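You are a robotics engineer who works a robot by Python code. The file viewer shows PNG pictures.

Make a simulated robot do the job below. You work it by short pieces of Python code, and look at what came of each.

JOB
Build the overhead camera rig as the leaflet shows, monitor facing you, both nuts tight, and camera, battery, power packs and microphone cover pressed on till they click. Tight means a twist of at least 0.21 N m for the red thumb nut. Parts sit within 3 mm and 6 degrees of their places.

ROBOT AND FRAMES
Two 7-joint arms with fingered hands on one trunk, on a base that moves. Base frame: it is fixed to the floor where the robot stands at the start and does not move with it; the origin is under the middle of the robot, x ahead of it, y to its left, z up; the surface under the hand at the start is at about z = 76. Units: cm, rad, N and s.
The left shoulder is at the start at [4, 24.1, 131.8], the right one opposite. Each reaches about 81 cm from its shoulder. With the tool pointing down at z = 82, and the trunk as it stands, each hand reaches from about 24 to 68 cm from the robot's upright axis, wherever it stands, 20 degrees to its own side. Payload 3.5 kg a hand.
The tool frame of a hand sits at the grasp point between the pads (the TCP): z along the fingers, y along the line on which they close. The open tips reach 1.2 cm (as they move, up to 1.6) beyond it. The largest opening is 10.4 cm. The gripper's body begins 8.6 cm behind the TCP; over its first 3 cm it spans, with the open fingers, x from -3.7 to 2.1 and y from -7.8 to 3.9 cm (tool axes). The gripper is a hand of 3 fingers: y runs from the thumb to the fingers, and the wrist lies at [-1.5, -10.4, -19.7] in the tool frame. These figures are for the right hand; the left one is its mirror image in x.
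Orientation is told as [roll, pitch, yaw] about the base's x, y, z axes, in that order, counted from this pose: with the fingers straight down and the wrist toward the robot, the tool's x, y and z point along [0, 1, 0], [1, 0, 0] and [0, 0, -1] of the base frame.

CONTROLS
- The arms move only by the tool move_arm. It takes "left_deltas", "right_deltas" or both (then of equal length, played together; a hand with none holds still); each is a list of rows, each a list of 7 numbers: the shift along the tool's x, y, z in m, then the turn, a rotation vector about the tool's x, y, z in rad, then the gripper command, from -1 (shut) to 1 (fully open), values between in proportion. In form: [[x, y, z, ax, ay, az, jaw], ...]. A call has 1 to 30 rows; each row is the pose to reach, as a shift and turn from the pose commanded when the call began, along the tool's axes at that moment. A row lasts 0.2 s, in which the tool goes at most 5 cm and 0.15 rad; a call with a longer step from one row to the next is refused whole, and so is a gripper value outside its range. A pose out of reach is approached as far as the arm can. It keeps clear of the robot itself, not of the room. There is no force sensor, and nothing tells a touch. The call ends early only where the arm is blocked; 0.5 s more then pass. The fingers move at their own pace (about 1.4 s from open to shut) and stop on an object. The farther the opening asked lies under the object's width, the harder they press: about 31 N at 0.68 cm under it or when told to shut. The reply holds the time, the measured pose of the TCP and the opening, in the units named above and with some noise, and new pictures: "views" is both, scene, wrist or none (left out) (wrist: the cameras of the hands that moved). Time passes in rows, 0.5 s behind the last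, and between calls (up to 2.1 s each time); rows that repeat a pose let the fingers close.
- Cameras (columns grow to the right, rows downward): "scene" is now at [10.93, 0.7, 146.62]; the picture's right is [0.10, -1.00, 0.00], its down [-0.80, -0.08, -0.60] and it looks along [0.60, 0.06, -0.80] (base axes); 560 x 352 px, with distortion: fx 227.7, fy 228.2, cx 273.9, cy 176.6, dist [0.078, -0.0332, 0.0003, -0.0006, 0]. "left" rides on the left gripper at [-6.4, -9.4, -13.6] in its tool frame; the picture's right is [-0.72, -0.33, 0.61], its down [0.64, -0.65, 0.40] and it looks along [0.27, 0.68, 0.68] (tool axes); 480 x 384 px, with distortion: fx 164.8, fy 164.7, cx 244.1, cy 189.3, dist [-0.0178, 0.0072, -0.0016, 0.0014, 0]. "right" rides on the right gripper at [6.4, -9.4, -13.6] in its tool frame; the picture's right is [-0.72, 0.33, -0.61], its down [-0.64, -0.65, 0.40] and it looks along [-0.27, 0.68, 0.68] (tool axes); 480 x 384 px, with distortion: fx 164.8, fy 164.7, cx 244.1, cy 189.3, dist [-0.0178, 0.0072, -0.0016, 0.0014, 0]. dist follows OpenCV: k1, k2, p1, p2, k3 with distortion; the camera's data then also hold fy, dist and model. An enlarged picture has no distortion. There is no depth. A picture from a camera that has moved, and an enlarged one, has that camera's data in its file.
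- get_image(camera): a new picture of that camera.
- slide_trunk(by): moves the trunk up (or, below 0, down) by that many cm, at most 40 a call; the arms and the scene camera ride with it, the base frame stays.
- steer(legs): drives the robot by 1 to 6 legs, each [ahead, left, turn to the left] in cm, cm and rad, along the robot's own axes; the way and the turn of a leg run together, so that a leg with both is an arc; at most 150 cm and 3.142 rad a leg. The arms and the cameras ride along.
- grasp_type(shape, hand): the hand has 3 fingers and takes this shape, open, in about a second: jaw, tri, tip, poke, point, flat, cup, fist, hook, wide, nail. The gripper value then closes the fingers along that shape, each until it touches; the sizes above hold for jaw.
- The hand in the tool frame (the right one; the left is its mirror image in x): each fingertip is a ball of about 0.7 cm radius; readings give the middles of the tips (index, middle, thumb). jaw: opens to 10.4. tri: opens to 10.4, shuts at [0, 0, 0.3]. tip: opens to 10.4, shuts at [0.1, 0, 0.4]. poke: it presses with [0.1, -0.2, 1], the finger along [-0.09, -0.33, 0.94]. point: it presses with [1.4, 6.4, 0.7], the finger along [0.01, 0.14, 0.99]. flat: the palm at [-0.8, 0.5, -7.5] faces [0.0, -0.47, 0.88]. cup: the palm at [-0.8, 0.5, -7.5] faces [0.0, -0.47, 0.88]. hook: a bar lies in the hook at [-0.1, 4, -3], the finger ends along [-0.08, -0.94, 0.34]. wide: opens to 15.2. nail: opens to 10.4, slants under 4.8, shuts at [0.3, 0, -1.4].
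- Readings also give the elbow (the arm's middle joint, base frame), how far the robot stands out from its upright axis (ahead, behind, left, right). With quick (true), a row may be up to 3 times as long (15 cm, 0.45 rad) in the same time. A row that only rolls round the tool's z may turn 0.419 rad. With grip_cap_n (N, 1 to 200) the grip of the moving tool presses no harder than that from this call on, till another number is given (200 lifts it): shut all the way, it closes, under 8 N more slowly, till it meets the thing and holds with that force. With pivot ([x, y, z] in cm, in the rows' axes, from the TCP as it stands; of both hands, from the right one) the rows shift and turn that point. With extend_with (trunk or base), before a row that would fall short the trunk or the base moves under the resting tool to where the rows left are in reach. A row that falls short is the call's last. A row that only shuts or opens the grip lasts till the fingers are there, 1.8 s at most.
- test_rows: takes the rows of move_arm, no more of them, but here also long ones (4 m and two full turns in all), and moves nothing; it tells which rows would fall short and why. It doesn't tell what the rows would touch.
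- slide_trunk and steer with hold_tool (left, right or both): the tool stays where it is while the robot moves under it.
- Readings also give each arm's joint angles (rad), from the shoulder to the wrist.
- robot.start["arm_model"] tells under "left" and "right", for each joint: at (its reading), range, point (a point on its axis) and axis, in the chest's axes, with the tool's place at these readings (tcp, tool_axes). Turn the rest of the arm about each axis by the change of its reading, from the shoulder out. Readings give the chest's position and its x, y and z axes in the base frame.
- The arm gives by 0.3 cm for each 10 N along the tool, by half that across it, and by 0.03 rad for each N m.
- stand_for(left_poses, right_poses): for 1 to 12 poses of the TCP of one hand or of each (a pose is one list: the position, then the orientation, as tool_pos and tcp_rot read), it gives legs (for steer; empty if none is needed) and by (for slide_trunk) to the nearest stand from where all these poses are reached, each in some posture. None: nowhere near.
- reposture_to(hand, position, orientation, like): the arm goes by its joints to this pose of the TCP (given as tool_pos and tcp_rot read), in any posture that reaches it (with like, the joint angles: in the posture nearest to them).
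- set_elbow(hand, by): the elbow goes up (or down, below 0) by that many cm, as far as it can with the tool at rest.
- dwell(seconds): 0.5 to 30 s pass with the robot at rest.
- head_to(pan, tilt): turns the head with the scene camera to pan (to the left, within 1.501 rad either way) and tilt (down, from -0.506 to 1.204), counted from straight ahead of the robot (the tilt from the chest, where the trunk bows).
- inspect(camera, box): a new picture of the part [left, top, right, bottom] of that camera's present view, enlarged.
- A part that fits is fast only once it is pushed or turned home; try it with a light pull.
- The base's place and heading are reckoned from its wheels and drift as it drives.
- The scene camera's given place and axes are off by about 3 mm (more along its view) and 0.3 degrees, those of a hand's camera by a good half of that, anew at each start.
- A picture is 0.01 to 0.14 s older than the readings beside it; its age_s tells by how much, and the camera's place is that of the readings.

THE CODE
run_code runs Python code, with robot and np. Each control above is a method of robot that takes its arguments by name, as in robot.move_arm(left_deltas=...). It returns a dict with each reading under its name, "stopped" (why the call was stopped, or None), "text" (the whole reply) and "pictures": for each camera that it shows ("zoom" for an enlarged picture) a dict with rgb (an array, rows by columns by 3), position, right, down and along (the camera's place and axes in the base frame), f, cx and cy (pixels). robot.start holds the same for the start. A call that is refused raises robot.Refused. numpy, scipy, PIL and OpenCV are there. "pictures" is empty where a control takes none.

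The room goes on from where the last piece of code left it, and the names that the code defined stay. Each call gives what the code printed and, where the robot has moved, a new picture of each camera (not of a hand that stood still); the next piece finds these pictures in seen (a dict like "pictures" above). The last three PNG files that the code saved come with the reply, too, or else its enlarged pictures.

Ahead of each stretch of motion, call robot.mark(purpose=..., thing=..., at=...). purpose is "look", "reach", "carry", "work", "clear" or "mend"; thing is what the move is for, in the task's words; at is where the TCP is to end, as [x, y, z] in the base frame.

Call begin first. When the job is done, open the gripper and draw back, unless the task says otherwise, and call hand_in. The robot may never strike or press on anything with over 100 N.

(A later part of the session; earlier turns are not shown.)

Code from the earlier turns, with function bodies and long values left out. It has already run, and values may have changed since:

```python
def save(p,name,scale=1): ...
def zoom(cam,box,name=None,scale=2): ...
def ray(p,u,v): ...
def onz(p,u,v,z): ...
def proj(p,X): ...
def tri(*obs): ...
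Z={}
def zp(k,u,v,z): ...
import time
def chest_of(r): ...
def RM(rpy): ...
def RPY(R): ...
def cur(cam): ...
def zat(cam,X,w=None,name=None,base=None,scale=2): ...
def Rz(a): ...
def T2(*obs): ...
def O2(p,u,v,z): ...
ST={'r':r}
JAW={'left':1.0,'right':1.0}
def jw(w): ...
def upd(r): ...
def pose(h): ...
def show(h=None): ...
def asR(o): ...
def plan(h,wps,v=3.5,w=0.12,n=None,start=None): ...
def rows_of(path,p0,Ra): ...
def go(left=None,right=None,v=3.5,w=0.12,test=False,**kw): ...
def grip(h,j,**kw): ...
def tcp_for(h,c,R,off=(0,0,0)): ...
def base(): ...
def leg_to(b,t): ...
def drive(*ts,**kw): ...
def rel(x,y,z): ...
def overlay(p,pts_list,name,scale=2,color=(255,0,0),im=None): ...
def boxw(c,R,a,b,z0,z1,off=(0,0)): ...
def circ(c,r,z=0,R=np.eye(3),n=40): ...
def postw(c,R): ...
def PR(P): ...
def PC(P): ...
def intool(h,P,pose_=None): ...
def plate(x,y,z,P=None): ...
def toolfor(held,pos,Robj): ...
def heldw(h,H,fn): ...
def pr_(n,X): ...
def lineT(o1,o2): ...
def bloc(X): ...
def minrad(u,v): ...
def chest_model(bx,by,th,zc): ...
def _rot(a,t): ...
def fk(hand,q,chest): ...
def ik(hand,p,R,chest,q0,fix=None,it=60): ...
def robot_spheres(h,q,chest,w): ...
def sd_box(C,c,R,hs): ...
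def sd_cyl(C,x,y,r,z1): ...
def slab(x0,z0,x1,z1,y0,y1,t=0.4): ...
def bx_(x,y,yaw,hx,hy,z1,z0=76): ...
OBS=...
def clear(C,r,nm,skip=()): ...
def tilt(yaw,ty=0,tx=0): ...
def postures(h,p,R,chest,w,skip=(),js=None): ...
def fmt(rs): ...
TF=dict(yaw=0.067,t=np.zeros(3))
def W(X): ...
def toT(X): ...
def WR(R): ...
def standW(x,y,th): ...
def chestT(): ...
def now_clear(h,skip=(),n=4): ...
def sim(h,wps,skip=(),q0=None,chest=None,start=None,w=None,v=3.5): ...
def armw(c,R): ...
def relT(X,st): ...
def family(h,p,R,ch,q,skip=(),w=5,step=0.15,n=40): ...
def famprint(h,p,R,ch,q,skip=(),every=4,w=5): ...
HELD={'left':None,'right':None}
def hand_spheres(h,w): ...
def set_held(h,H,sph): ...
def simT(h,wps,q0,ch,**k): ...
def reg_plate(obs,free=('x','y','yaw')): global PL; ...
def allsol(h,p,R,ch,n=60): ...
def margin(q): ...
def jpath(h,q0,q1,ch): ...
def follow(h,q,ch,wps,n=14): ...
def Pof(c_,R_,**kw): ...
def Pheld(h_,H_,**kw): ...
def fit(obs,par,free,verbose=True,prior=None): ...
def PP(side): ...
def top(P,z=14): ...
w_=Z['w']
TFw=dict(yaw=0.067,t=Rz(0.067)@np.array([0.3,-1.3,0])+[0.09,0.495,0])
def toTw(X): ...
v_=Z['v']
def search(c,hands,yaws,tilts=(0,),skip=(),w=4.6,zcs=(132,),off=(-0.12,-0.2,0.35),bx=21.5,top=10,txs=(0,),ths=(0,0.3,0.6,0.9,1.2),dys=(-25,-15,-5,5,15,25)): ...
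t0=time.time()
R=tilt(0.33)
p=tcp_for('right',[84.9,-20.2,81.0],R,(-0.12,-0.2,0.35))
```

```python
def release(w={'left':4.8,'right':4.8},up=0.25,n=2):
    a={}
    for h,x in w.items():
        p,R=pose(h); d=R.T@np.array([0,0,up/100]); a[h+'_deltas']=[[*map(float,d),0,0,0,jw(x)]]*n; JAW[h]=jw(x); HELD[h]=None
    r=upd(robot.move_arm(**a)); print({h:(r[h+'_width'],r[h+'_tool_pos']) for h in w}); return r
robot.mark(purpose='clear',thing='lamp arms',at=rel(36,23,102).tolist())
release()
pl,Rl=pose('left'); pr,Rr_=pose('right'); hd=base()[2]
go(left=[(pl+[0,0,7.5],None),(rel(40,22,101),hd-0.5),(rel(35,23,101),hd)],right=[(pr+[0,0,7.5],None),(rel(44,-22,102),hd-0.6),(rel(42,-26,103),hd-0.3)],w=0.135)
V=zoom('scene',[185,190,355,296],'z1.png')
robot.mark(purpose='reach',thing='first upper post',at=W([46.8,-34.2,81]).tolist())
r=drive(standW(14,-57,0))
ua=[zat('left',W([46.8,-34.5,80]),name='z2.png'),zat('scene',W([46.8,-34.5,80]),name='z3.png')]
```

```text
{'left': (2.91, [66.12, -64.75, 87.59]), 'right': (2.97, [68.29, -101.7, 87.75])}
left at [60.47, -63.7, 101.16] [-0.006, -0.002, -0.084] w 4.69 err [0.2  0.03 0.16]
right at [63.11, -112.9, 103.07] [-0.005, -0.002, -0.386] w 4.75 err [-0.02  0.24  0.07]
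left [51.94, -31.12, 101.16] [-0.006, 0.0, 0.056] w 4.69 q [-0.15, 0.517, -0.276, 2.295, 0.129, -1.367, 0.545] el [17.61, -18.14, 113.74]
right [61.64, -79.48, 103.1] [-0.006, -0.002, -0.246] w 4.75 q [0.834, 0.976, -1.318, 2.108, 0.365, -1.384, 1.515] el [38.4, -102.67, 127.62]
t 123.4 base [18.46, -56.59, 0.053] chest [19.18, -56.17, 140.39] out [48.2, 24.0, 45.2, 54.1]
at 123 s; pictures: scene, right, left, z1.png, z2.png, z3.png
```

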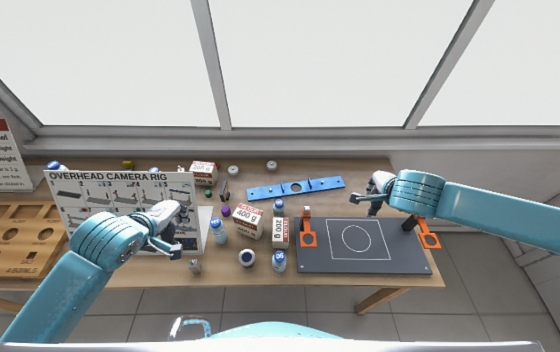

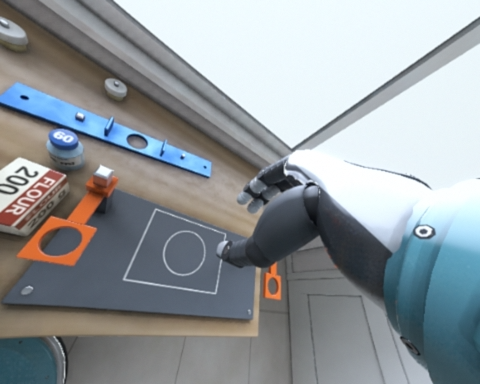

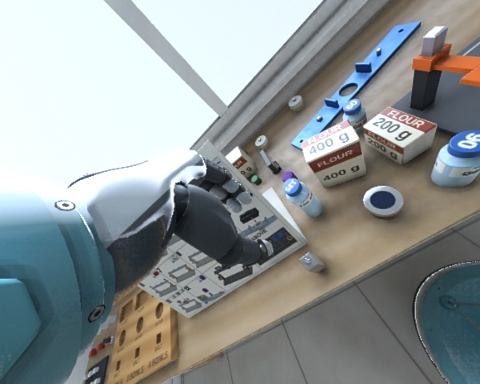

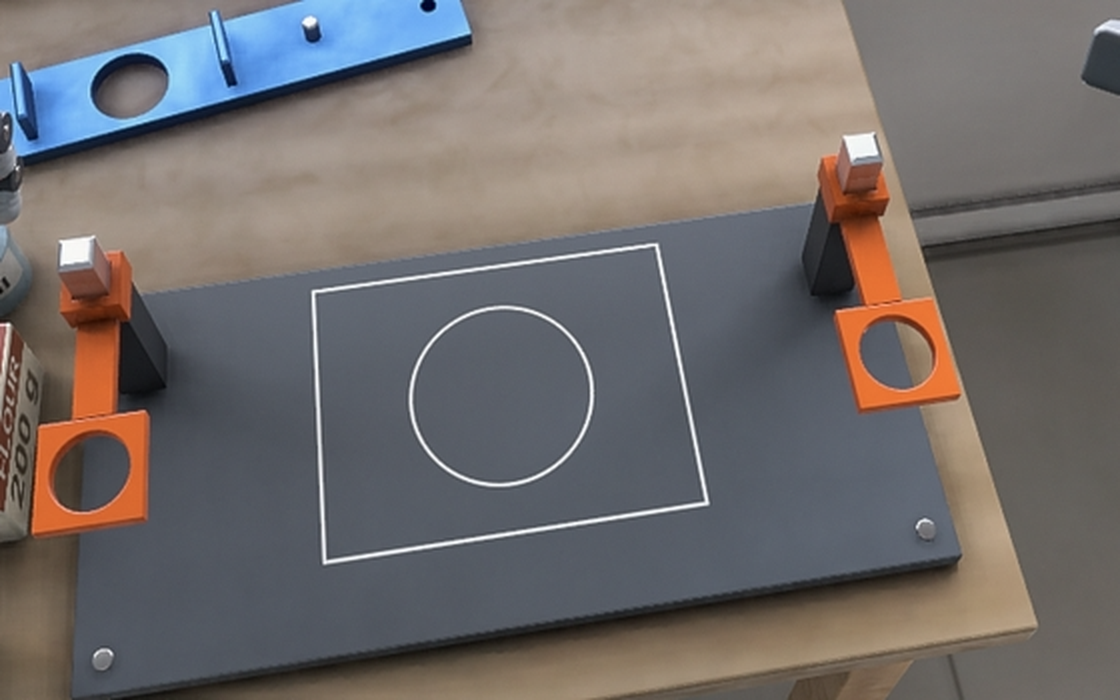

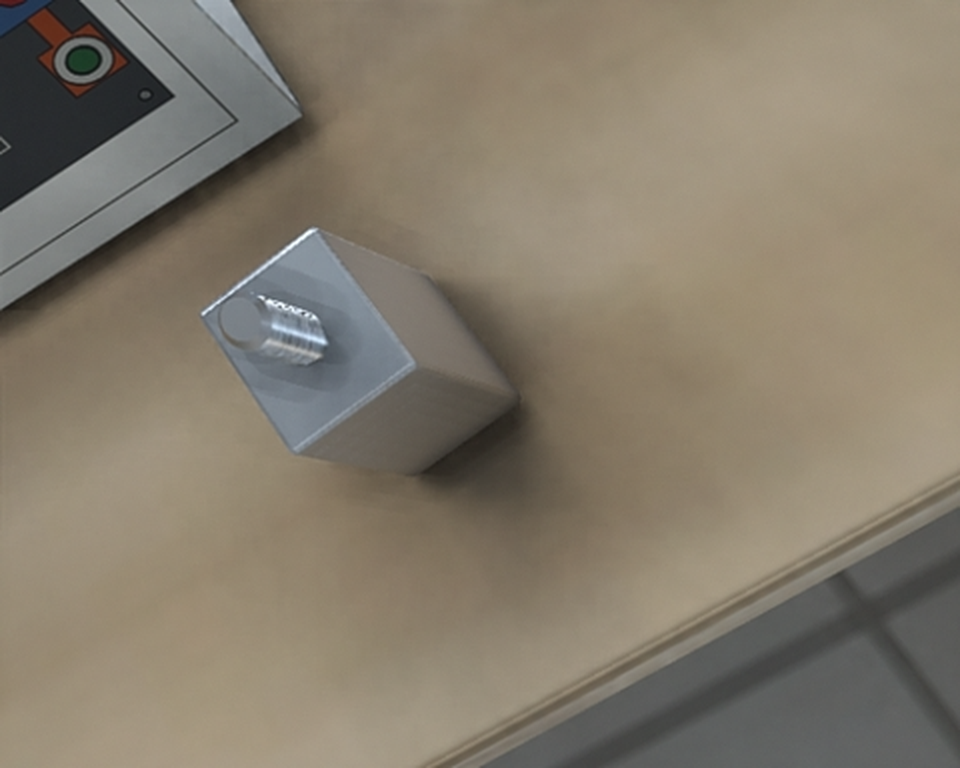

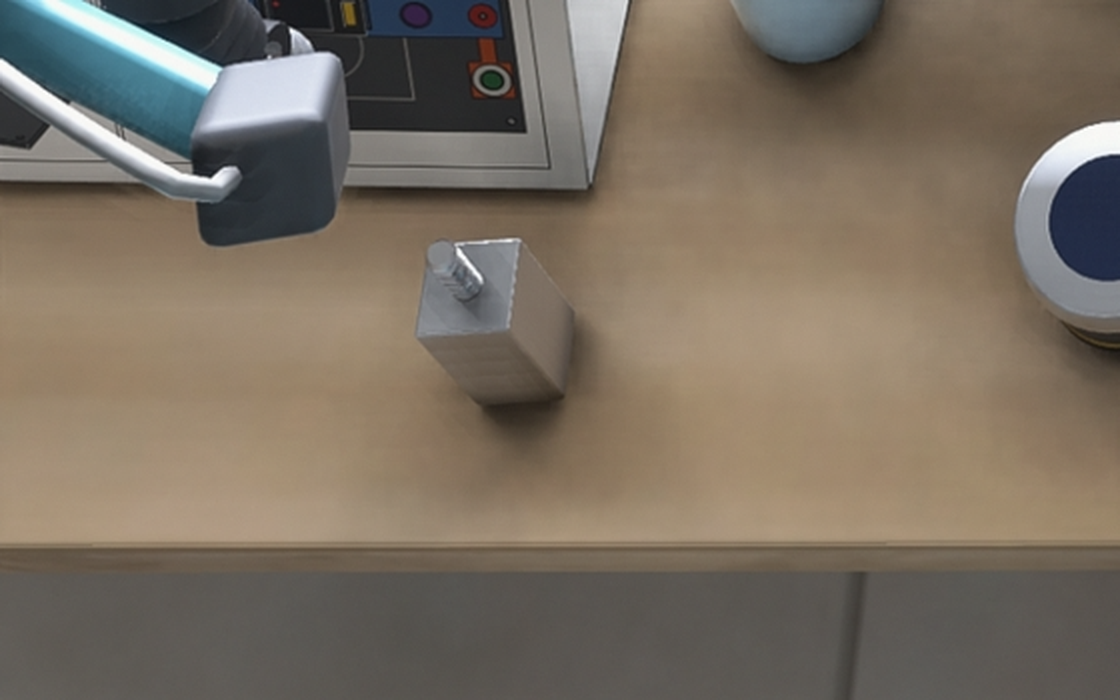

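```python
l_,s_=ua
o=[(l_,'a,a,h',201,316),(l_,'a,-a,h',314,227),(l_,'-a,-a,h',415,366),(l_,'-a,a,h',295,455),(l_,'-a,-a,0',521,397),(l_,'-a,a,0',416,475),(l_,'a,-a,0',428,277),(l_,'0,0,H',241,320)]
UA=fit(o,dict(x=49,y=-31,z=76.2,yaw=0.1,a=1.16,h=6,H=8.6),['x','y','yaw','a','h','H'])
fit([(s_,'-a,a,h',415,336),(s_,'-a,-a,h',510,331),(s_,'a,-a,h',520,238),(s_,'-a,a,0',482,406),(s_,'-a,-a,0',565,398),(s_,'a,-a,0',575,311),(s_,'0,0,H',441,254)],UA,['x','y','yaw','a','h','H'])
print(toT(PC(UA)),'leaflet BR',toT(O2(l_,302,117,76.4)))
UP=dict(a=1.17,h=6.0,H=8.6)
def upw(c,R):
    R=Rz(R) if np.ndim(R)==0 else R
    return boxw(c,R,UP['a'],UP['a'],0,UP['h'])+circ(c,0.4,UP['h'],R)+circ(c,0.3,UP['H'],R)
gU=tcp_for('left',PC(UA)+[0,0,4.8],UA['yaw'],(-0.12,-0.15,0.35))
sim('left',[(gU+[0,0,8],UA['yaw']),(gU,None)]);
```

```text
x=50.413(0.013) y=-29.685(0.015) yaw=0.134(0.007) a=1.147(0.008) h=5.897(0.064) H=8.546(0.09) | rms 0.019 max 0.04@2
x=50.116(0.015) y=-29.219(0.016) yaw=0.136(0.008) a=1.166(0.009) h=5.982(0.058) H=8.533(0.079) | rms 0.027 max 0.06@3
[ 48.059 -33.091  76.2  ] leaflet BR [ 52.623 -33.955  76.4  ]
sim left end q [-0.22  0.35 -0.33  1.62 -0.14 -0.71  0.65] [(2.0, 'leaflet', 'hand', [48.0, -33.0, 81.0]), (5.9, 'b135', 'hand', [48.0, -33.0, 85.0]), (9.4, 'support', 'hand', [48.0, -33.0, 88.0]), (13.5, 'fl400', 'hand', [48.0, -33.0, 85.0])]
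at 123 s; pictures: none, as the robot has not moved
```

```python
go(left=[(gU+[0,0,8],UA['yaw'],jw(4.6)),(gU,None)],v=3)
la=zat('left',PC(UA)+[0,0,4],w=110); overlay(la,upw(PC(UA),UA['yaw']),'z1.png'); intool('left',UA);
```

```text
left at [50.59, -29.7, 81.39] [0.0, -0.003, 0.134] w 4.64 err [0.01 0.08 0.04]
left in tool: origin [ 0.04 -0.19  5.19] rot vs upright [0.    0.003 0.   ]
at 126 s; pictures: scene, left, z1.png
```

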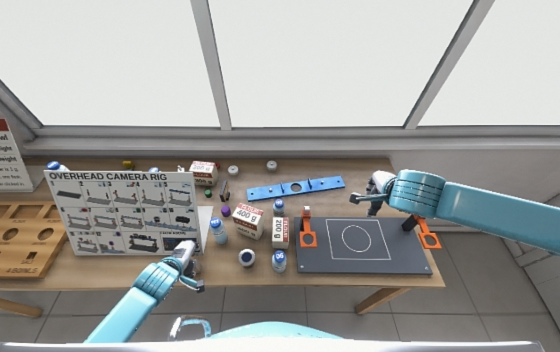

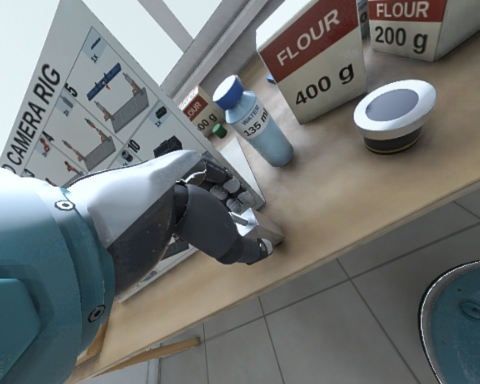

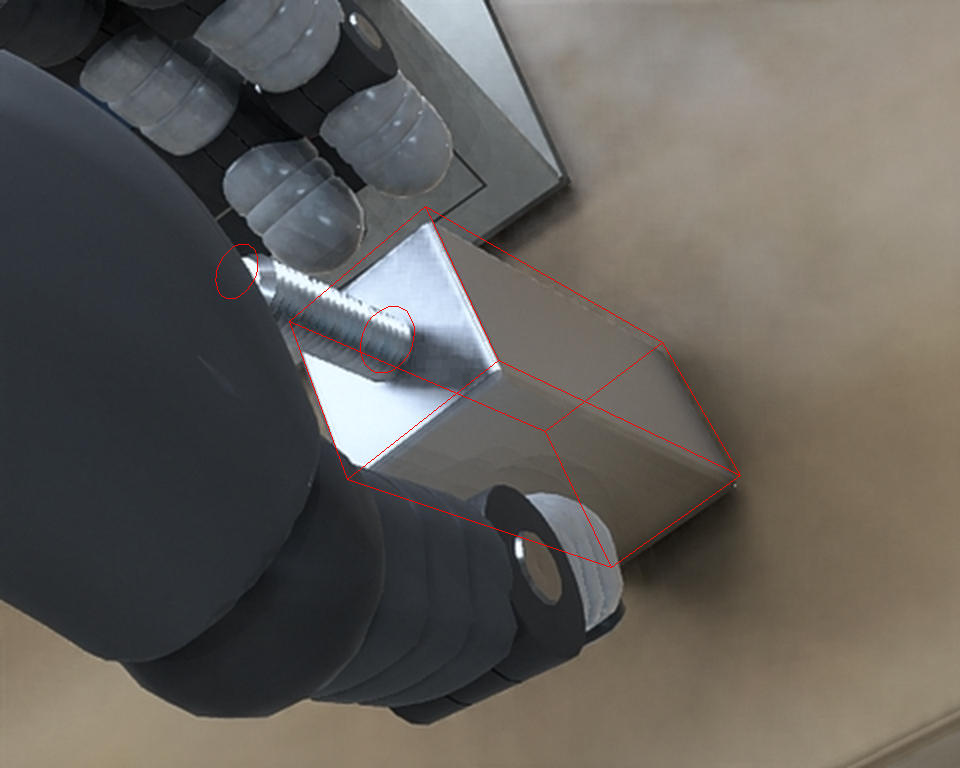

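```python
grip('left',-1,grip_cap_n=14); HL=intool('left',UA); UPS=[(0,0,1,1.6),(0,0,3,1.6)]; set_held('left',HL,UPS)
robot.mark(purpose='carry',thing='first upper post',at=(pose('left')[0]+[0,0,20]).tolist())
r=upd(robot.slide_trunk(by=20)); show()
la=zat('left',pose('left')[0]+[0,0,-1],w=110); overlay(la,heldw('left',HL,upw),'z1.png')
stB=(21.5,-20,1.0); R=tilt(0.33); pB=tcp_for('right',[84.9,-20.2,81.0],R,(-0.12,-0.2,0.35))
xr=relT(pB+[0,0,24.5],stB); hd=base()[2]; print(xr)
wr=[(rel(*xr),hd+0.33-1.0)]
q=sim('right',wr)
for zc,dz in((160.4,0),(150,0),(136,0)):
    ch=chest_model(*stB,zc); print(fk('right',q,ch)[0],clear(*robot_spheres('right',q,ch,4.6),('up2',))[:3])
```

```text
left grip 1.85 [50.57, -29.66, 81.4] [0.002, -0.003, 0.134] [[-0.61, 1.6, 0.42], [1.08, 1.61, 0.47], [0.0, -1.77, 0.29]]
left in tool: origin [-0.01 -0.17  5.2 ] rot vs upright [-0.002  0.003  0.   ]
left [50.49, -29.65, 101.23] [0.002, -0.003, 0.134] w 1.68 q [-0.257, 0.197, -0.168, 1.592, -0.091, -0.686, 0.393] el [14.1, -26.87, 130.73]
right [61.71, -79.66, 122.99] [-0.006, 0.0, -0.244] w 4.75 q [0.374, 0.785, -0.744, 2.077, 0.239, -1.48, 1.157] el [33.09, -99.36, 140.13]
t 130.4 base [18.45, -56.55, 0.053] chest [18.34, -56.25, 160.45] out [48.2, 24.0, 35.3, 51.5]
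[ 34.318 -53.487 105.85 ]
sim right end q [-0.04  1.03 -0.59  1.37  0.2  -0.63  1.44] [(17.1, 'armR', 'hand', [48.0, -112.0, 106.0]), (17.3, 'postR', 'hand', [48.0, -111.0, 106.0]), (33.4, 'postL', 'hand', [55.0, -86.0, 121.0]), (34.4, 'armL', 'hand', [54.0, -92.0, 118.0])]
[ 85.364 -20.205 105.831] [(10.0, 'window', 'hand'), (13.5, 'leaflet', 'hand'), (15.3, 'b150', 'hand')]
[ 85.3   -20.305  95.243] [(6.8, 'b150', 'hand'), (6.8, 'leaflet', 'cam'), (8.6, 'fl300', 'hand')]
[ 84.924 -20.892  80.207] [(0.9, 'fl300', 'hand'), (1.6, 'leaflet', 'fore'), (3.1, 'b150', 'cam')]
at 130 s; pictures: scene, right, left, z1.png
```

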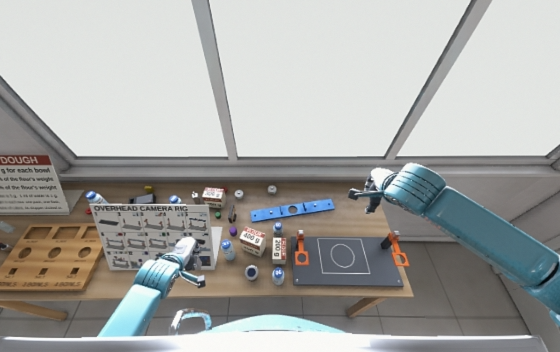

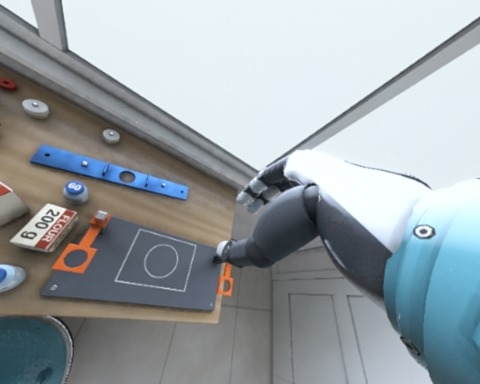

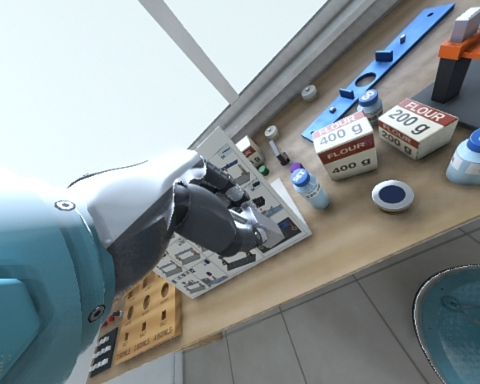

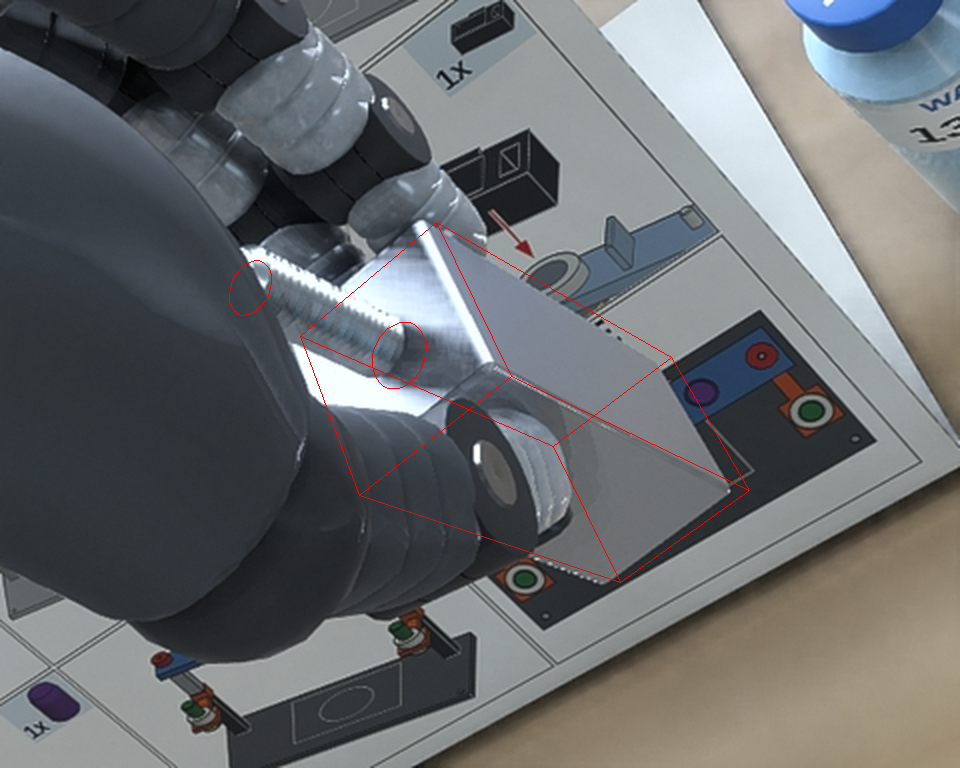

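```python
robot.mark(purpose='reach',thing='second upper post',at=W(pB).tolist())
go(right=[(rel(*xr),hd+0.33-1.0,jw(4.6))]); q=np.array(ST['r']['right_joint angles']); ql=np.array(ST['r']['left_joint angles']); print(q)
b=base(); b0=np.r_[toT([b[0],b[1],0])[:2],b[2]-TF['yaw']]
cl=[min(clear(*robot_spheres('right',q,chest_model(*(b0*(1-s)+np.array(stB)*s),160.4),4.6))[0],clear(*robot_spheres('left',ql,chest_model(*(b0*(1-s)+np.array(stB)*s),160.4),3))[0]) for s in np.linspace(0,1,10)]; print(min(cl))
if min(cl)[0]>5:
    r=drive(standW(*stB)); print(toT([*base()[:2],0]))
    ub=zat('right',W([84.9,-20.2,80]),w=90,name='z1.png'); R8=cur('right')
```

```text
right at [55.47, -108.03, 105.79] [0.003, 0.004, -0.619] w 4.66 err [-0.08  0.11 -0.06]
[-0.047  1.031 -0.576  1.381  0.206 -0.632  1.429]
(10.0, 'window', 'hand')
left [16.36, 22.77, 101.27] [0.0, -0.003, 1.159] w 1.61 q [-0.258, 0.199, -0.168, 1.595, -0.091, -0.688, 0.393] el [-5.0, -6.85, 131.06]
right [85.9, -13.57, 105.91] [0.002, 0.002, 0.406] w 4.66 q [-0.051, 1.031, -0.576, 1.386, 0.202, -0.635, 1.433] el [67.35, -38.54, 143.47]
t 136.2 base [22.1, -18.28, 1.08] chest [22.4, -18.37, 160.39] out [39.4, 24.0, 35.3, 59.5]
[ 20.514 -19.939   0.   ]
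at 136 s; pictures: scene, right, left, z1.png
```

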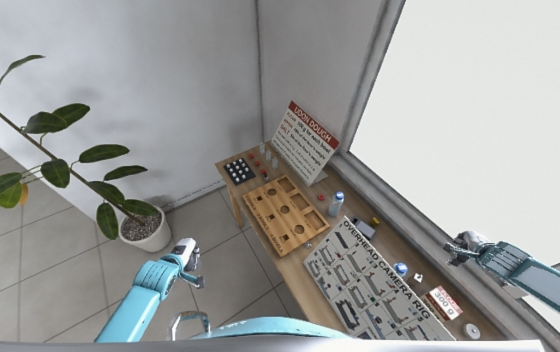

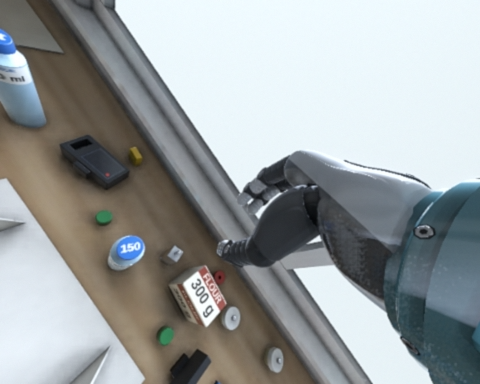

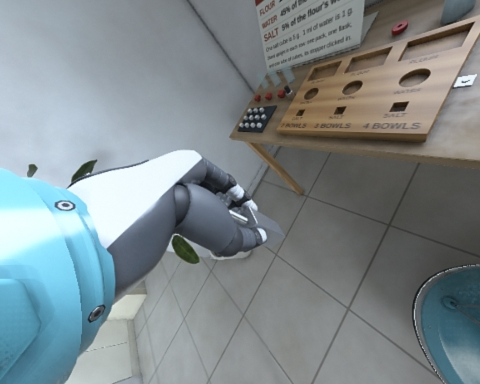

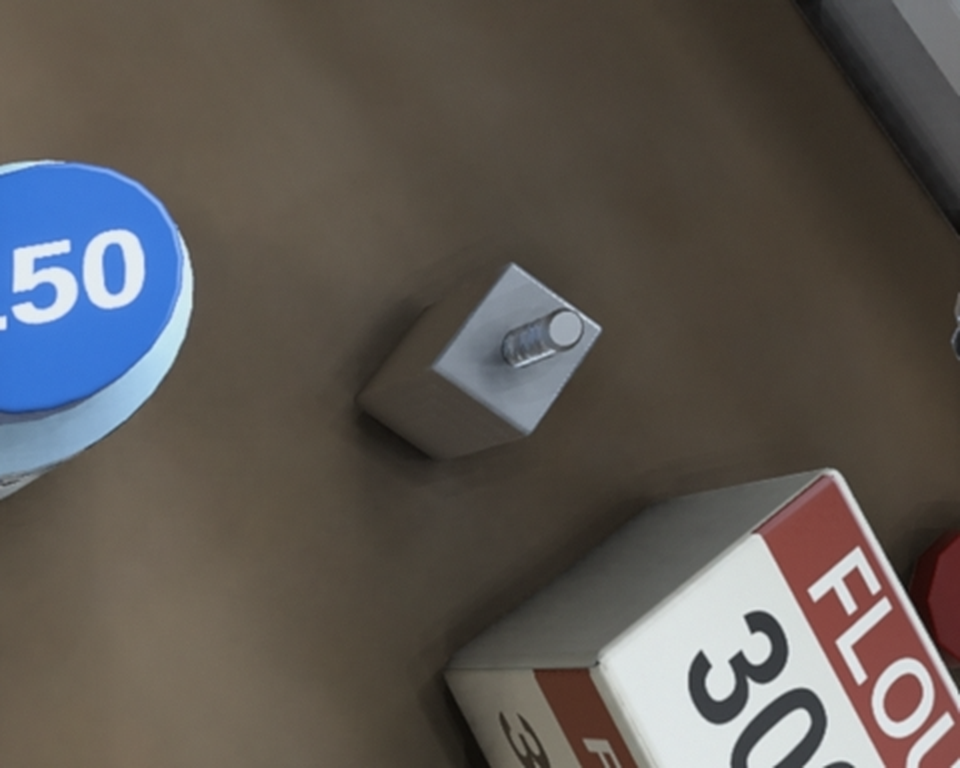

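```python
UP.update(a=1.16,h=5.95,H=8.55)
UB=fit([(ub,'a,a,h',513,262),(ub,'a,-a,h',602,328),(ub,'-a,-a,h',528,436),(ub,'-a,a,h',433,369),(ub,'-a,a,0',357,399),(ub,'-a,-a,0',436,460),(ub,'0,0,H',565,330)],dict(UP,x=86,y=-14,z=76.2,yaw=0.4),['x','y','yaw'])
print(toT(PC(UB)),'flour',toT(O2(ub,598,663,86.2)),toT(O2(ub,832,468,86.2)),'b150',toT(O2(ub,65,286,90.5)),'stand corner',toT(onz(R8,7,179,76.5)))
TF['t']=TF['t']+np.r_[(PC(UB)-W([84.9,-20.2,0]))[:2],0]; print('base T',toT([*base()[:2],0]))
gU=tcp_for('right',PC(UB)+[0,0,4.85],UB['yaw'],(-0.12,-0.15,0.35)); print(gU,pose('right')[0])
r=upd(robot.slide_trunk(by=-18)); show(); now_clear('right',('up2',))
```

```text
x=86.628(0.01) y=-14.243(0.012) yaw=0.348(0.007) | rms 0.041 max 0.09@4
[ 85.168 -19.941  76.2  ] flour [ 82.057 -24.572  86.2  ] [ 87.12  -25.108  86.2  ] b150 [ 78.403 -14.556  90.5  ] stand corner [72.195  7.569 76.5  ]
base T [ 20.246 -20.198   0.   ]
[ 86.728 -14.079  81.4  ] [ 85.9  -13.57 105.91]
left [16.22, 22.91, 83.31] [0.0, -0.003, 1.159] w 1.6 q [-0.272, 0.124, -0.084, 1.618, -0.065, -0.682, 0.264] el [-3.57, -7.95, 112.94]
right [85.74, -13.3, 87.92] [0.0, 0.002, 0.406] w 4.66 q [-0.208, 0.794, -0.11, 1.412, 0.23, -0.698, 1.0] el [62.65, -38.99, 120.66]
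t 139.0 base [22.09, -18.23, 1.081] chest [22.52, -17.69, 142.38] out [39.5, 24.0, 32.8, 59.4]
right clear [(2.2, 'leaflet', 'cam'), (3.2, 'b150', 'hand'), (3.8, 'fl300', 'hand'), (6.9, 'sill', 'hand')] q [-0.208, 0.794, -0.11, 1.412, 0.23, -0.698, 1.0]
at 139 s; pictures: scene, right, left
```

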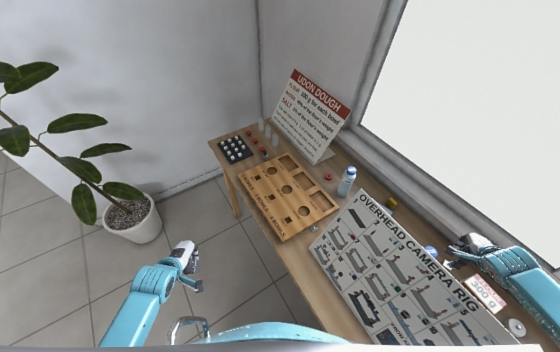

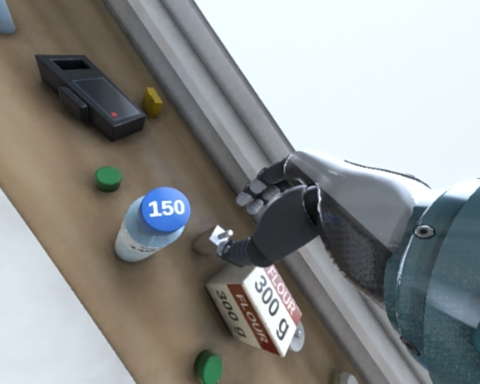

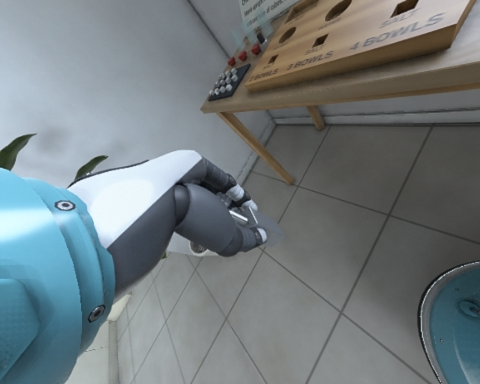

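```python
F=family('right',toT(pose('right')[0]),Rz(-TF['yaw'])@pose('right')[1],chestT(),ST['r']['right_joint angles'])
for qq in F[:30:3]: print(qq.round(2),fk('right',qq,chestT())[2][3].round(1))
r=upd(robot.set_elbow(hand='right',by=13)); show('right'); now_clear('right',('up2',))
ub=zat('right',PC(UB)+[0,0,4],w=90); overlay(ub,upw(PC(UB),UB['yaw']),'z1.png')
sim('right',[(gU+[0,0,4.5],UB['yaw']),(gU,None)],skip=('up2',),w=4.4,v=1);
```

```text
[ 1.19  1.08 -2.46  1.4  -0.04 -0.58  2.59] [ 71.3 -32.4 134.2]
[ 1.    1.16 -2.14  1.4   0.01 -0.58  2.37] [ 70.7 -35.2 133. ]
[ 0.77  1.19 -1.81  1.4   0.05 -0.58  2.18] [ 69.8 -37.3 131.9]
[ 0.53  1.2  -1.47  1.4   0.09 -0.59  2.01] [ 68.8 -39.  130.6]
[ 0.29  1.18 -1.14  1.4   0.12 -0.6   1.83] [ 67.6 -40.5 129.2]
[ 0.07  1.12 -0.81  1.4   0.16 -0.62  1.63] [ 66.  -41.9 127.4]
[-0.09  1.01 -0.49  1.4   0.2  -0.64  1.39] [ 63.6 -43.1 124.9]
[-0.19  0.85 -0.2   1.4   0.22 -0.68  1.1 ] [ 60.4 -43.5 121.9]
[-0.21  0.66  0.05  1.4   0.23 -0.73  0.79] [ 56.7 -42.5 118.6]
[-0.17  0.46  0.29  1.4   0.21 -0.78  0.47] [ 53.  -39.8 115.6]
right [85.74, -13.26, 87.89] [0.002, 0.002, 0.406] w 4.66 q [1.042, 1.148, -2.206, 1.408, 0.0, -0.581, 2.403] el [73.5, -29.97, 133.26]
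t 142.0 base [22.09, -18.23, 1.081] chest [22.52, -17.71, 142.38] out [39.5, 24.0, 32.7, 59.4]
right clear [(2.3, 'leaflet', 'cam'), (3.1, 'b150', 'hand'), (3.9, 'fl300', 'hand'), (6.9, 'sill', 'hand')] q [1.042, 1.148, -2.206, 1.408, 0.0, -0.581, 2.403]
sim right end q [ 0.81  0.93 -2.13  1.03 -0.07 -0.47  2.63] [(1.9, 'fl300', 'hand', [85.0, -20.0, 81.0]), (2.4, 'leaflet', 'cam', [84.0, -19.0, 88.0]), (2.6, 'leaflet', 'fore', [85.0, -20.0, 82.0]), (2.7, 'leaflet', 'wrist', [85.0, -20.0, 84.0])]
at 142 s; pictures: scene, z1.png
```

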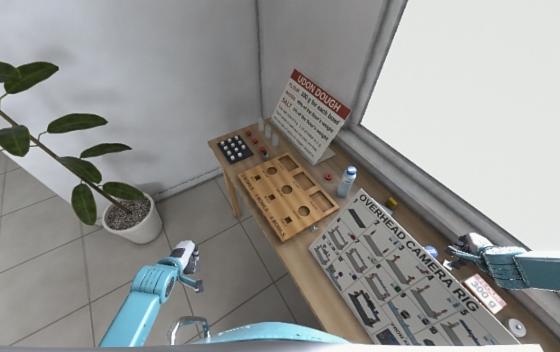

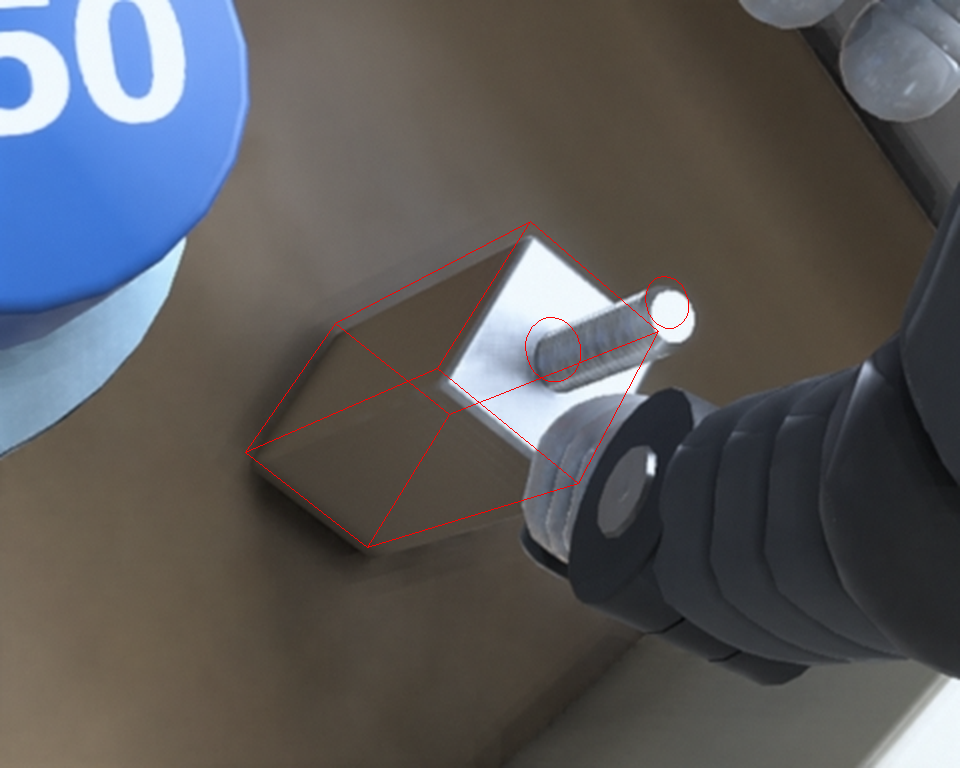

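```python
UB=fit([(ub,'a,a,h',531,232),(ub,'-a,a,h',441,383),(ub,'-a,a,0',252,461),(ub,'-a,-a,0',372,556),(ub,'a,a,0',340,333),(ub,'0,0,H',672,315),(ub,['-a,a,h','-a,-a,h'],535,453),(ub,['a,a,h','a,-a,h'],615,301)],UB,['x','y','yaw'])
gU=tcp_for('right',PC(UB)+[0,0,4.85],UB['yaw'],(-0.12,-0.15,0.35))
go(right=[(gU+[0,0,4],UB['yaw'],jw(4.4)),(gU,None)],v=2); now_clear('right',('up2',))
grip('right',-1,grip_cap_n=14); HR=intool('right',UB); set_held('right',HR,UPS); OBS.pop('up2')
ra=zat('right',pose('right')[0]+[0,0,-1],w=110); overlay(ra,heldw('right',HR,upw),'z1.png');
```

```text
x=86.606(0.012) y=-14.384(0.012) yaw=0.356(0.009) | rms 0.020 max 0.04@0
right at [86.77, -14.52, 81.27] [0.003, 0.002, 0.355] w 4.46 err [ 0.06 -0.3  -0.13]
right clear [(1.5, 'fl300', 'hand'), (2.6, 'leaflet', 'fore'), (3.7, 'b150', 'hand'), (4.9, 'sill', 'hand')] q [0.745, 0.958, -2.012, 1.03, -0.086, -0.457, 2.552]
right grip 2.06 [86.77, -14.51, 81.28] [0.003, 0.002, 0.355] [[0.6, 1.51, 0.45], [-1.19, 1.43, 0.4], [-0.1, -2.24, 0.27]]
right in tool: origin [ 0.16 -0.1   5.08] rot vs upright [-0.003 -0.002  0.001]
at 146 s; pictures: scene, right, z1.png
```

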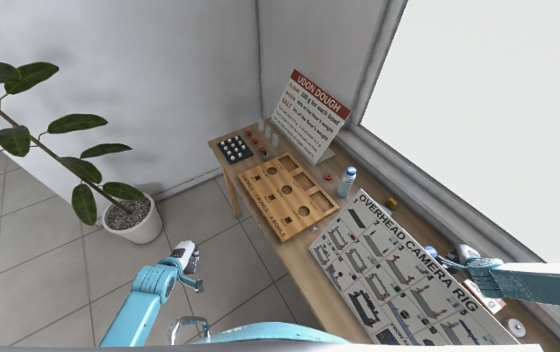

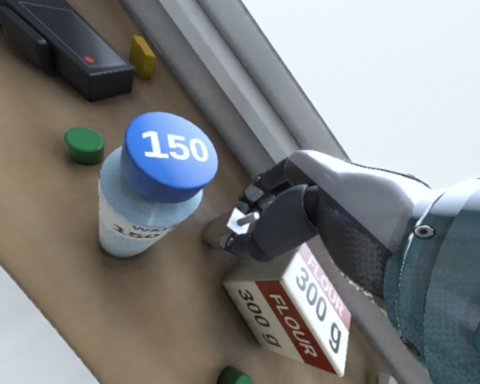

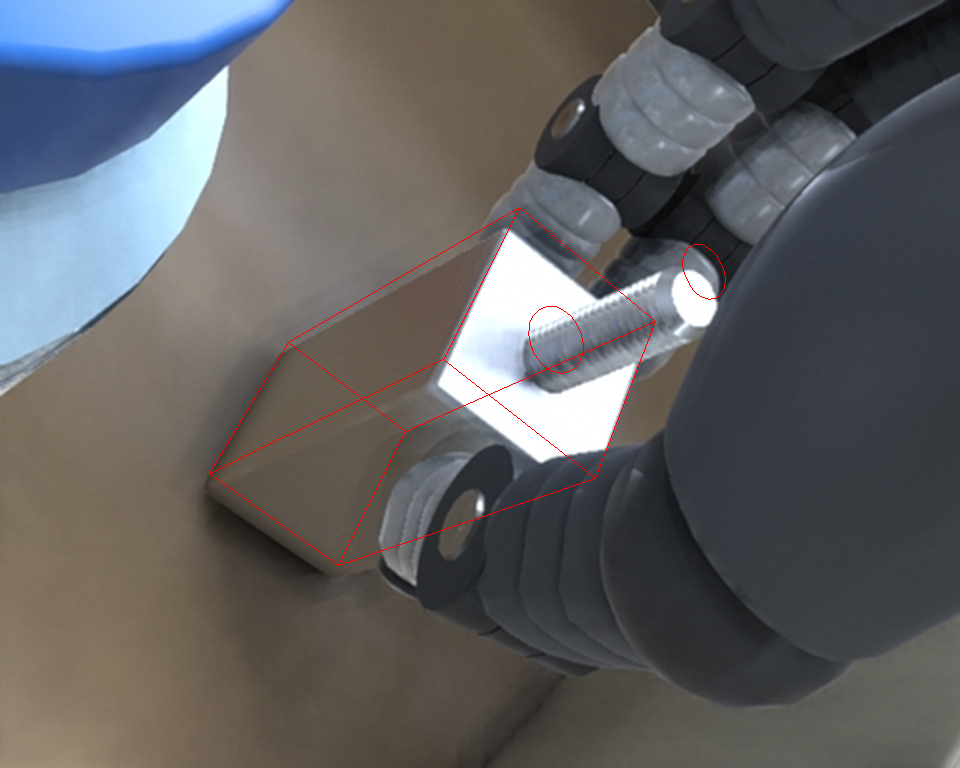

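```python
p0,_=pose('right')
robot.mark(purpose='carry',thing='both upper posts',at=W([61.7,-105.9,97]).tolist())
go(right=[(p0+[0.5,0.3,8],None)],v=2.5)
r=upd(robot.slide_trunk(by=13)); show(); now_clear('right'); print(r['right_fingertips'],r['left_fingertips'])
stP=(16,-87.4,0.0)
def drive_clear(st,n=12):
    b=base(); b0=np.r_[toT([b[0],b[1],0])[:2],b[2]-TF['yaw']]; zc=ST['r']['chest position'][2]; lg=leg_to(b0,np.array(st,float)); out=[]
    for s in np.linspace(0.01,1,n):
        th=lg[2]*s; V=np.array([[np.sin(th),-(1-np.cos(th))],[1-np.cos(th),np.sin(th)]])/th if abs(th)>1e-5 else np.eye(2)
        xy=b0[:2]+Rz(b0[2])[:2,:2]@V@np.array(lg[:2])*s; ch=chest_model(*xy,b0[2]+th,zc)
        out.append((min(clear(*robot_spheres(h,np.array(ST['r'][h+'_joint angles']),ch,ST['r'][h+'_width']))[0]+(h,) for h in('left','right')),round(float(xy[0]),1)))
    print('drive clear',min(out)[0],'max base x',max(o[1] for o in out)); return min(out)[0][0],max(o[1] for o in out)
print(drive_clear(stP))
```

```text
right at [87.26, -14.19, 89.53] [-0.003, 0.002, 0.356] w 2.02 err [-0.01  0.02  0.25]
left [16.24, 22.99, 96.21] [0.0, -0.003, 1.159] w 1.61 q [-0.269, 0.086, -0.047, 1.595, -0.051, -0.679, 0.201] el [-2.68, -8.36, 125.68]
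right [87.38, -14.09, 102.36] [-0.001, 0.002, 0.356] w 1.97 q [0.257, 1.199, -1.065, 1.403, 0.218, -0.616, 1.758] el [70.7, -36.63, 142.86]
t 149.3 base [22.09, -18.23, 1.081] chest [22.27, -18.28, 155.38] out [39.0, 24.0, 31.4, 60.6]
right clear [(9.0, 'b150', 'hand'), (10.2, 'window', 'hand'), (11.6, 'fl300', 'hand'), (13.0, 'leaflet', 'hand')] q [0.257, 1.199, -1.065, 1.403, 0.218, -0.616, 1.758]
[[0.47, 1.46, 0.29], [-1.06, 1.44, 0.3], [0.05, -2.07, 0.32]] [[-0.67, 1.51, 0.35], [1.11, 1.46, 0.33], [-0.07, -1.9, 0.4]]
drive clear (3.8, 'armL', 'hand', 'left') max base x 27.0
(3.8, 27.0)
at 149 s; pictures: scene, right, left
```

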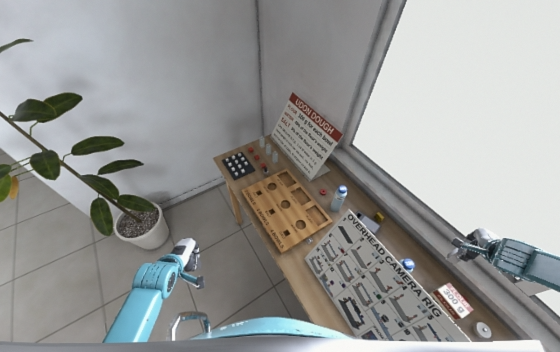

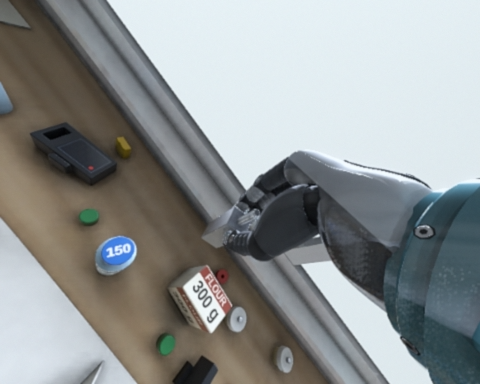

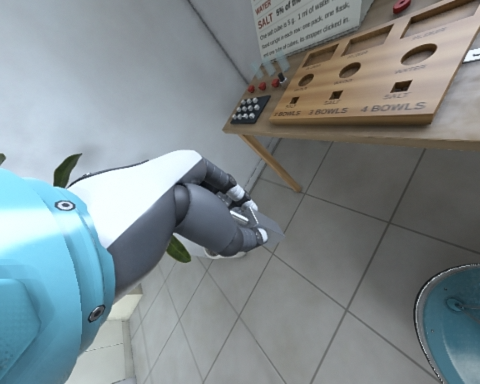

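```python
def drive_clear(*sts,n=10,skip=()):
    b=base(); b0=np.r_[toT([b[0],b[1],0])[:2],b[2]-TF['yaw']]; zc=ST['r']['chest position'][2]; out=[]
    for st in sts:
        lg=leg_to(b0,np.array(st,float))
        for s in np.linspace(0.02,1,n):
            th=lg[2]*s; V=np.array([[np.sin(th),-(1-np.cos(th))],[1-np.cos(th),np.sin(th)]])/th if abs(th)>1e-5 else np.eye(2)
            xy=b0[:2]+Rz(b0[2])[:2,:2]@V@np.array(lg[:2])*s; ch=chest_model(*xy,b0[2]+th,zc)
            out.append((min(clear(*robot_spheres(h,np.array(ST['r'][h+'_joint angles']),ch,ST['r'][h+'_width']),skip)[0]+(h,) for h in('left','right')),round(float(xy[0]),1)))
        b0=np.array(st,float)
    print('drive clear',min(out)[0],'max base x',max(o[1] for o in out)); return min(out)[0][0],max(o[1] for o in out)
def sdrive(*sts,need=3,skip=()):
    c,mx=drive_clear(*sts,skip=skip)
    if c<need or mx>23.5: print('NOT DRIVEN'); return None
    return drive(*[standW(*s) for s in sts])
r=sdrive((15,-42,0.25),(16,-87.4,0))
if r:
    pp={}; pp['r']=cur('right'); pp['l']=zoom('left',[240,70,480,262],'z1.png'); pp['s']=zoom('scene',[195,190,365,296],'z2.png')
```

```text
drive clear (3.8, 'armL', 'hand', 'left') max base x 20.6
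left [53.55, -59.76, 96.26] [0.002, -0.004, 0.1] w 1.66 q [-0.271, 0.086, -0.047, 1.597, -0.051, -0.681, 0.201] el [16.52, -58.71, 125.46]
right [55.98, -139.72, 102.57] [-0.001, 0.001, -0.701] w 1.98 q [0.257, 1.201, -1.066, 1.405, 0.216, -0.618, 1.759] el [28.13, -135.91, 142.98]
t 154.5 base [20.0, -85.11, 0.02] chest [20.62, -85.2, 155.31] out [39.0, 24.0, 31.4, 60.6]
at 154 s; pictures: scene, right, left, z1.png, z2.png
```

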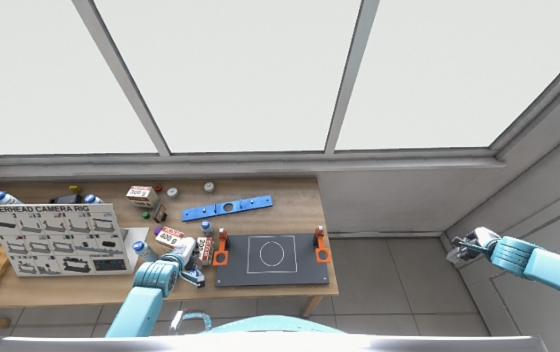

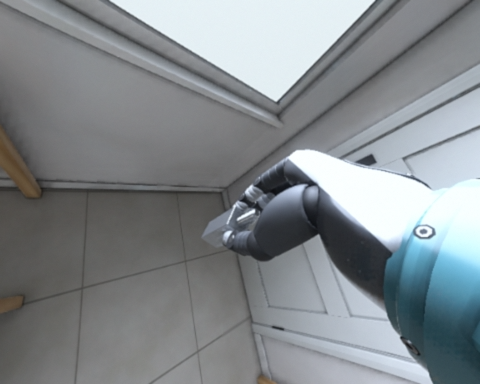

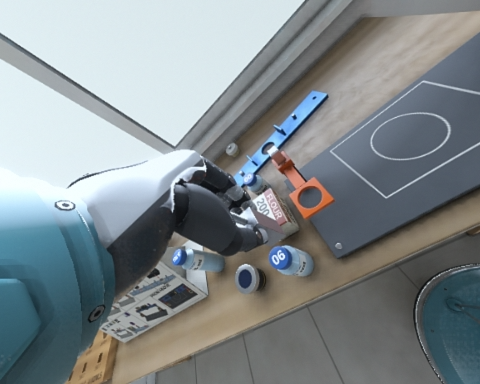

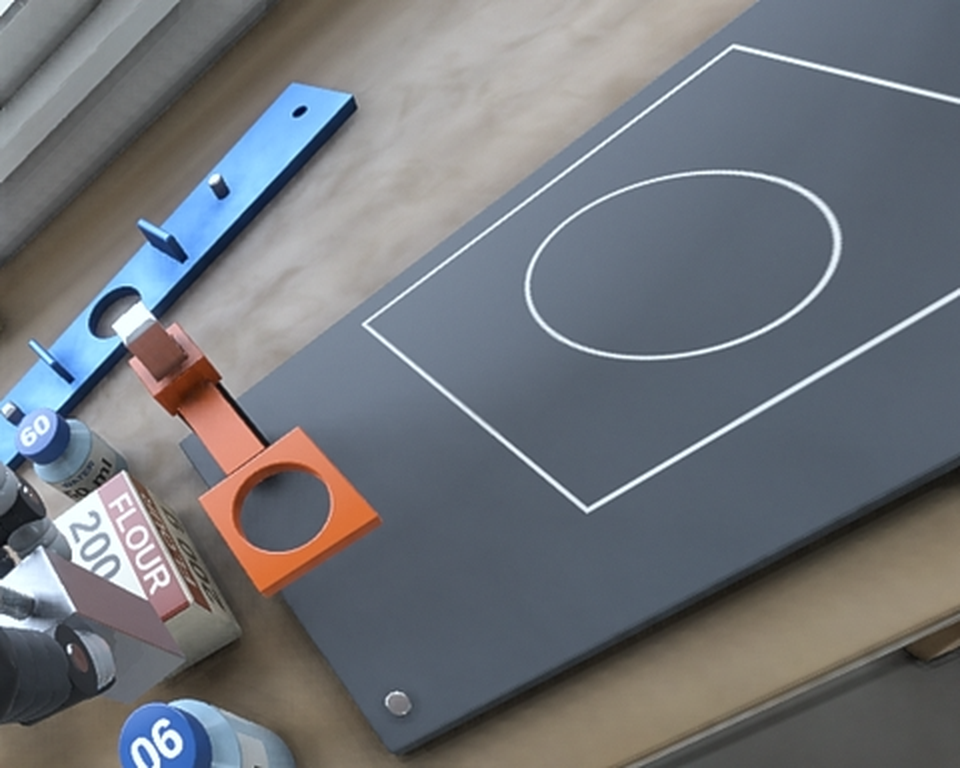

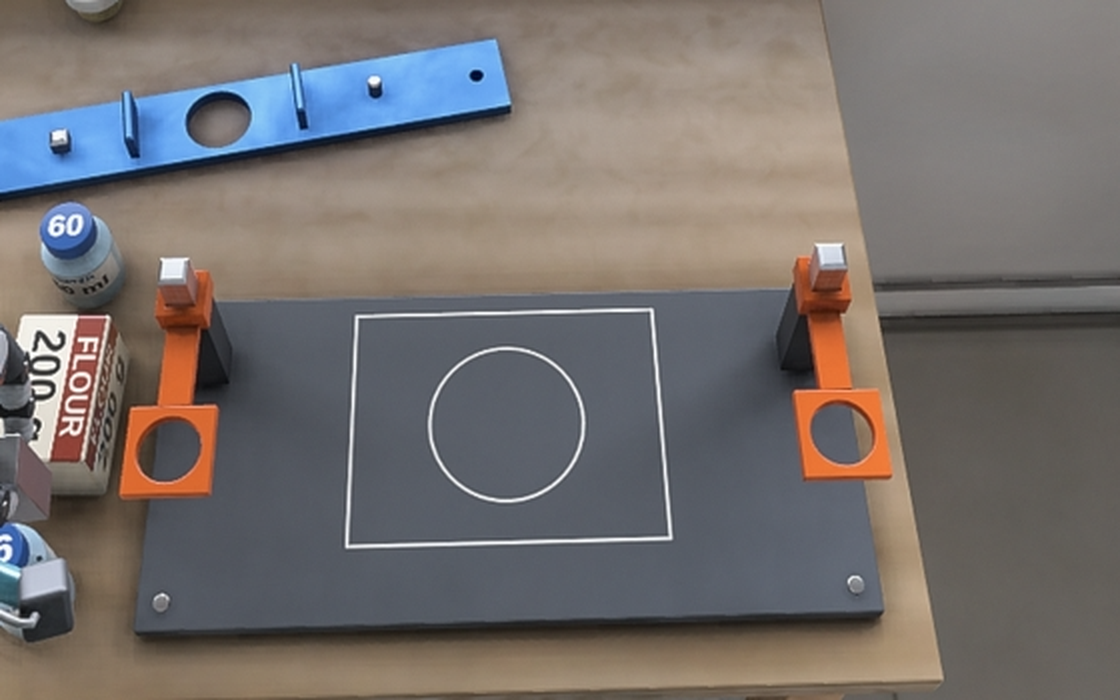

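```python
l_=pp['l']
reg_plate([(l_,'xb,-w,0',733.5,46.5),(l_,'xb,w,0',365,324.5),(l_,'xf,w,0',589,509),(l_,'xB,W,0',180,441)])
la=zat('left',pose('left')[0]+[0,0,-1],w=100,name='z1.png'); ra=zat('right',pose('right')[0]+[0,0,-1],w=100,name='z2.png')
```

```text
x=66.832(0.019) y=-83.733(0.014) yaw=0.046(0.001) | rms 0.043 max 0.08@1
at 154 s; pictures: z1.png, z2.png
```

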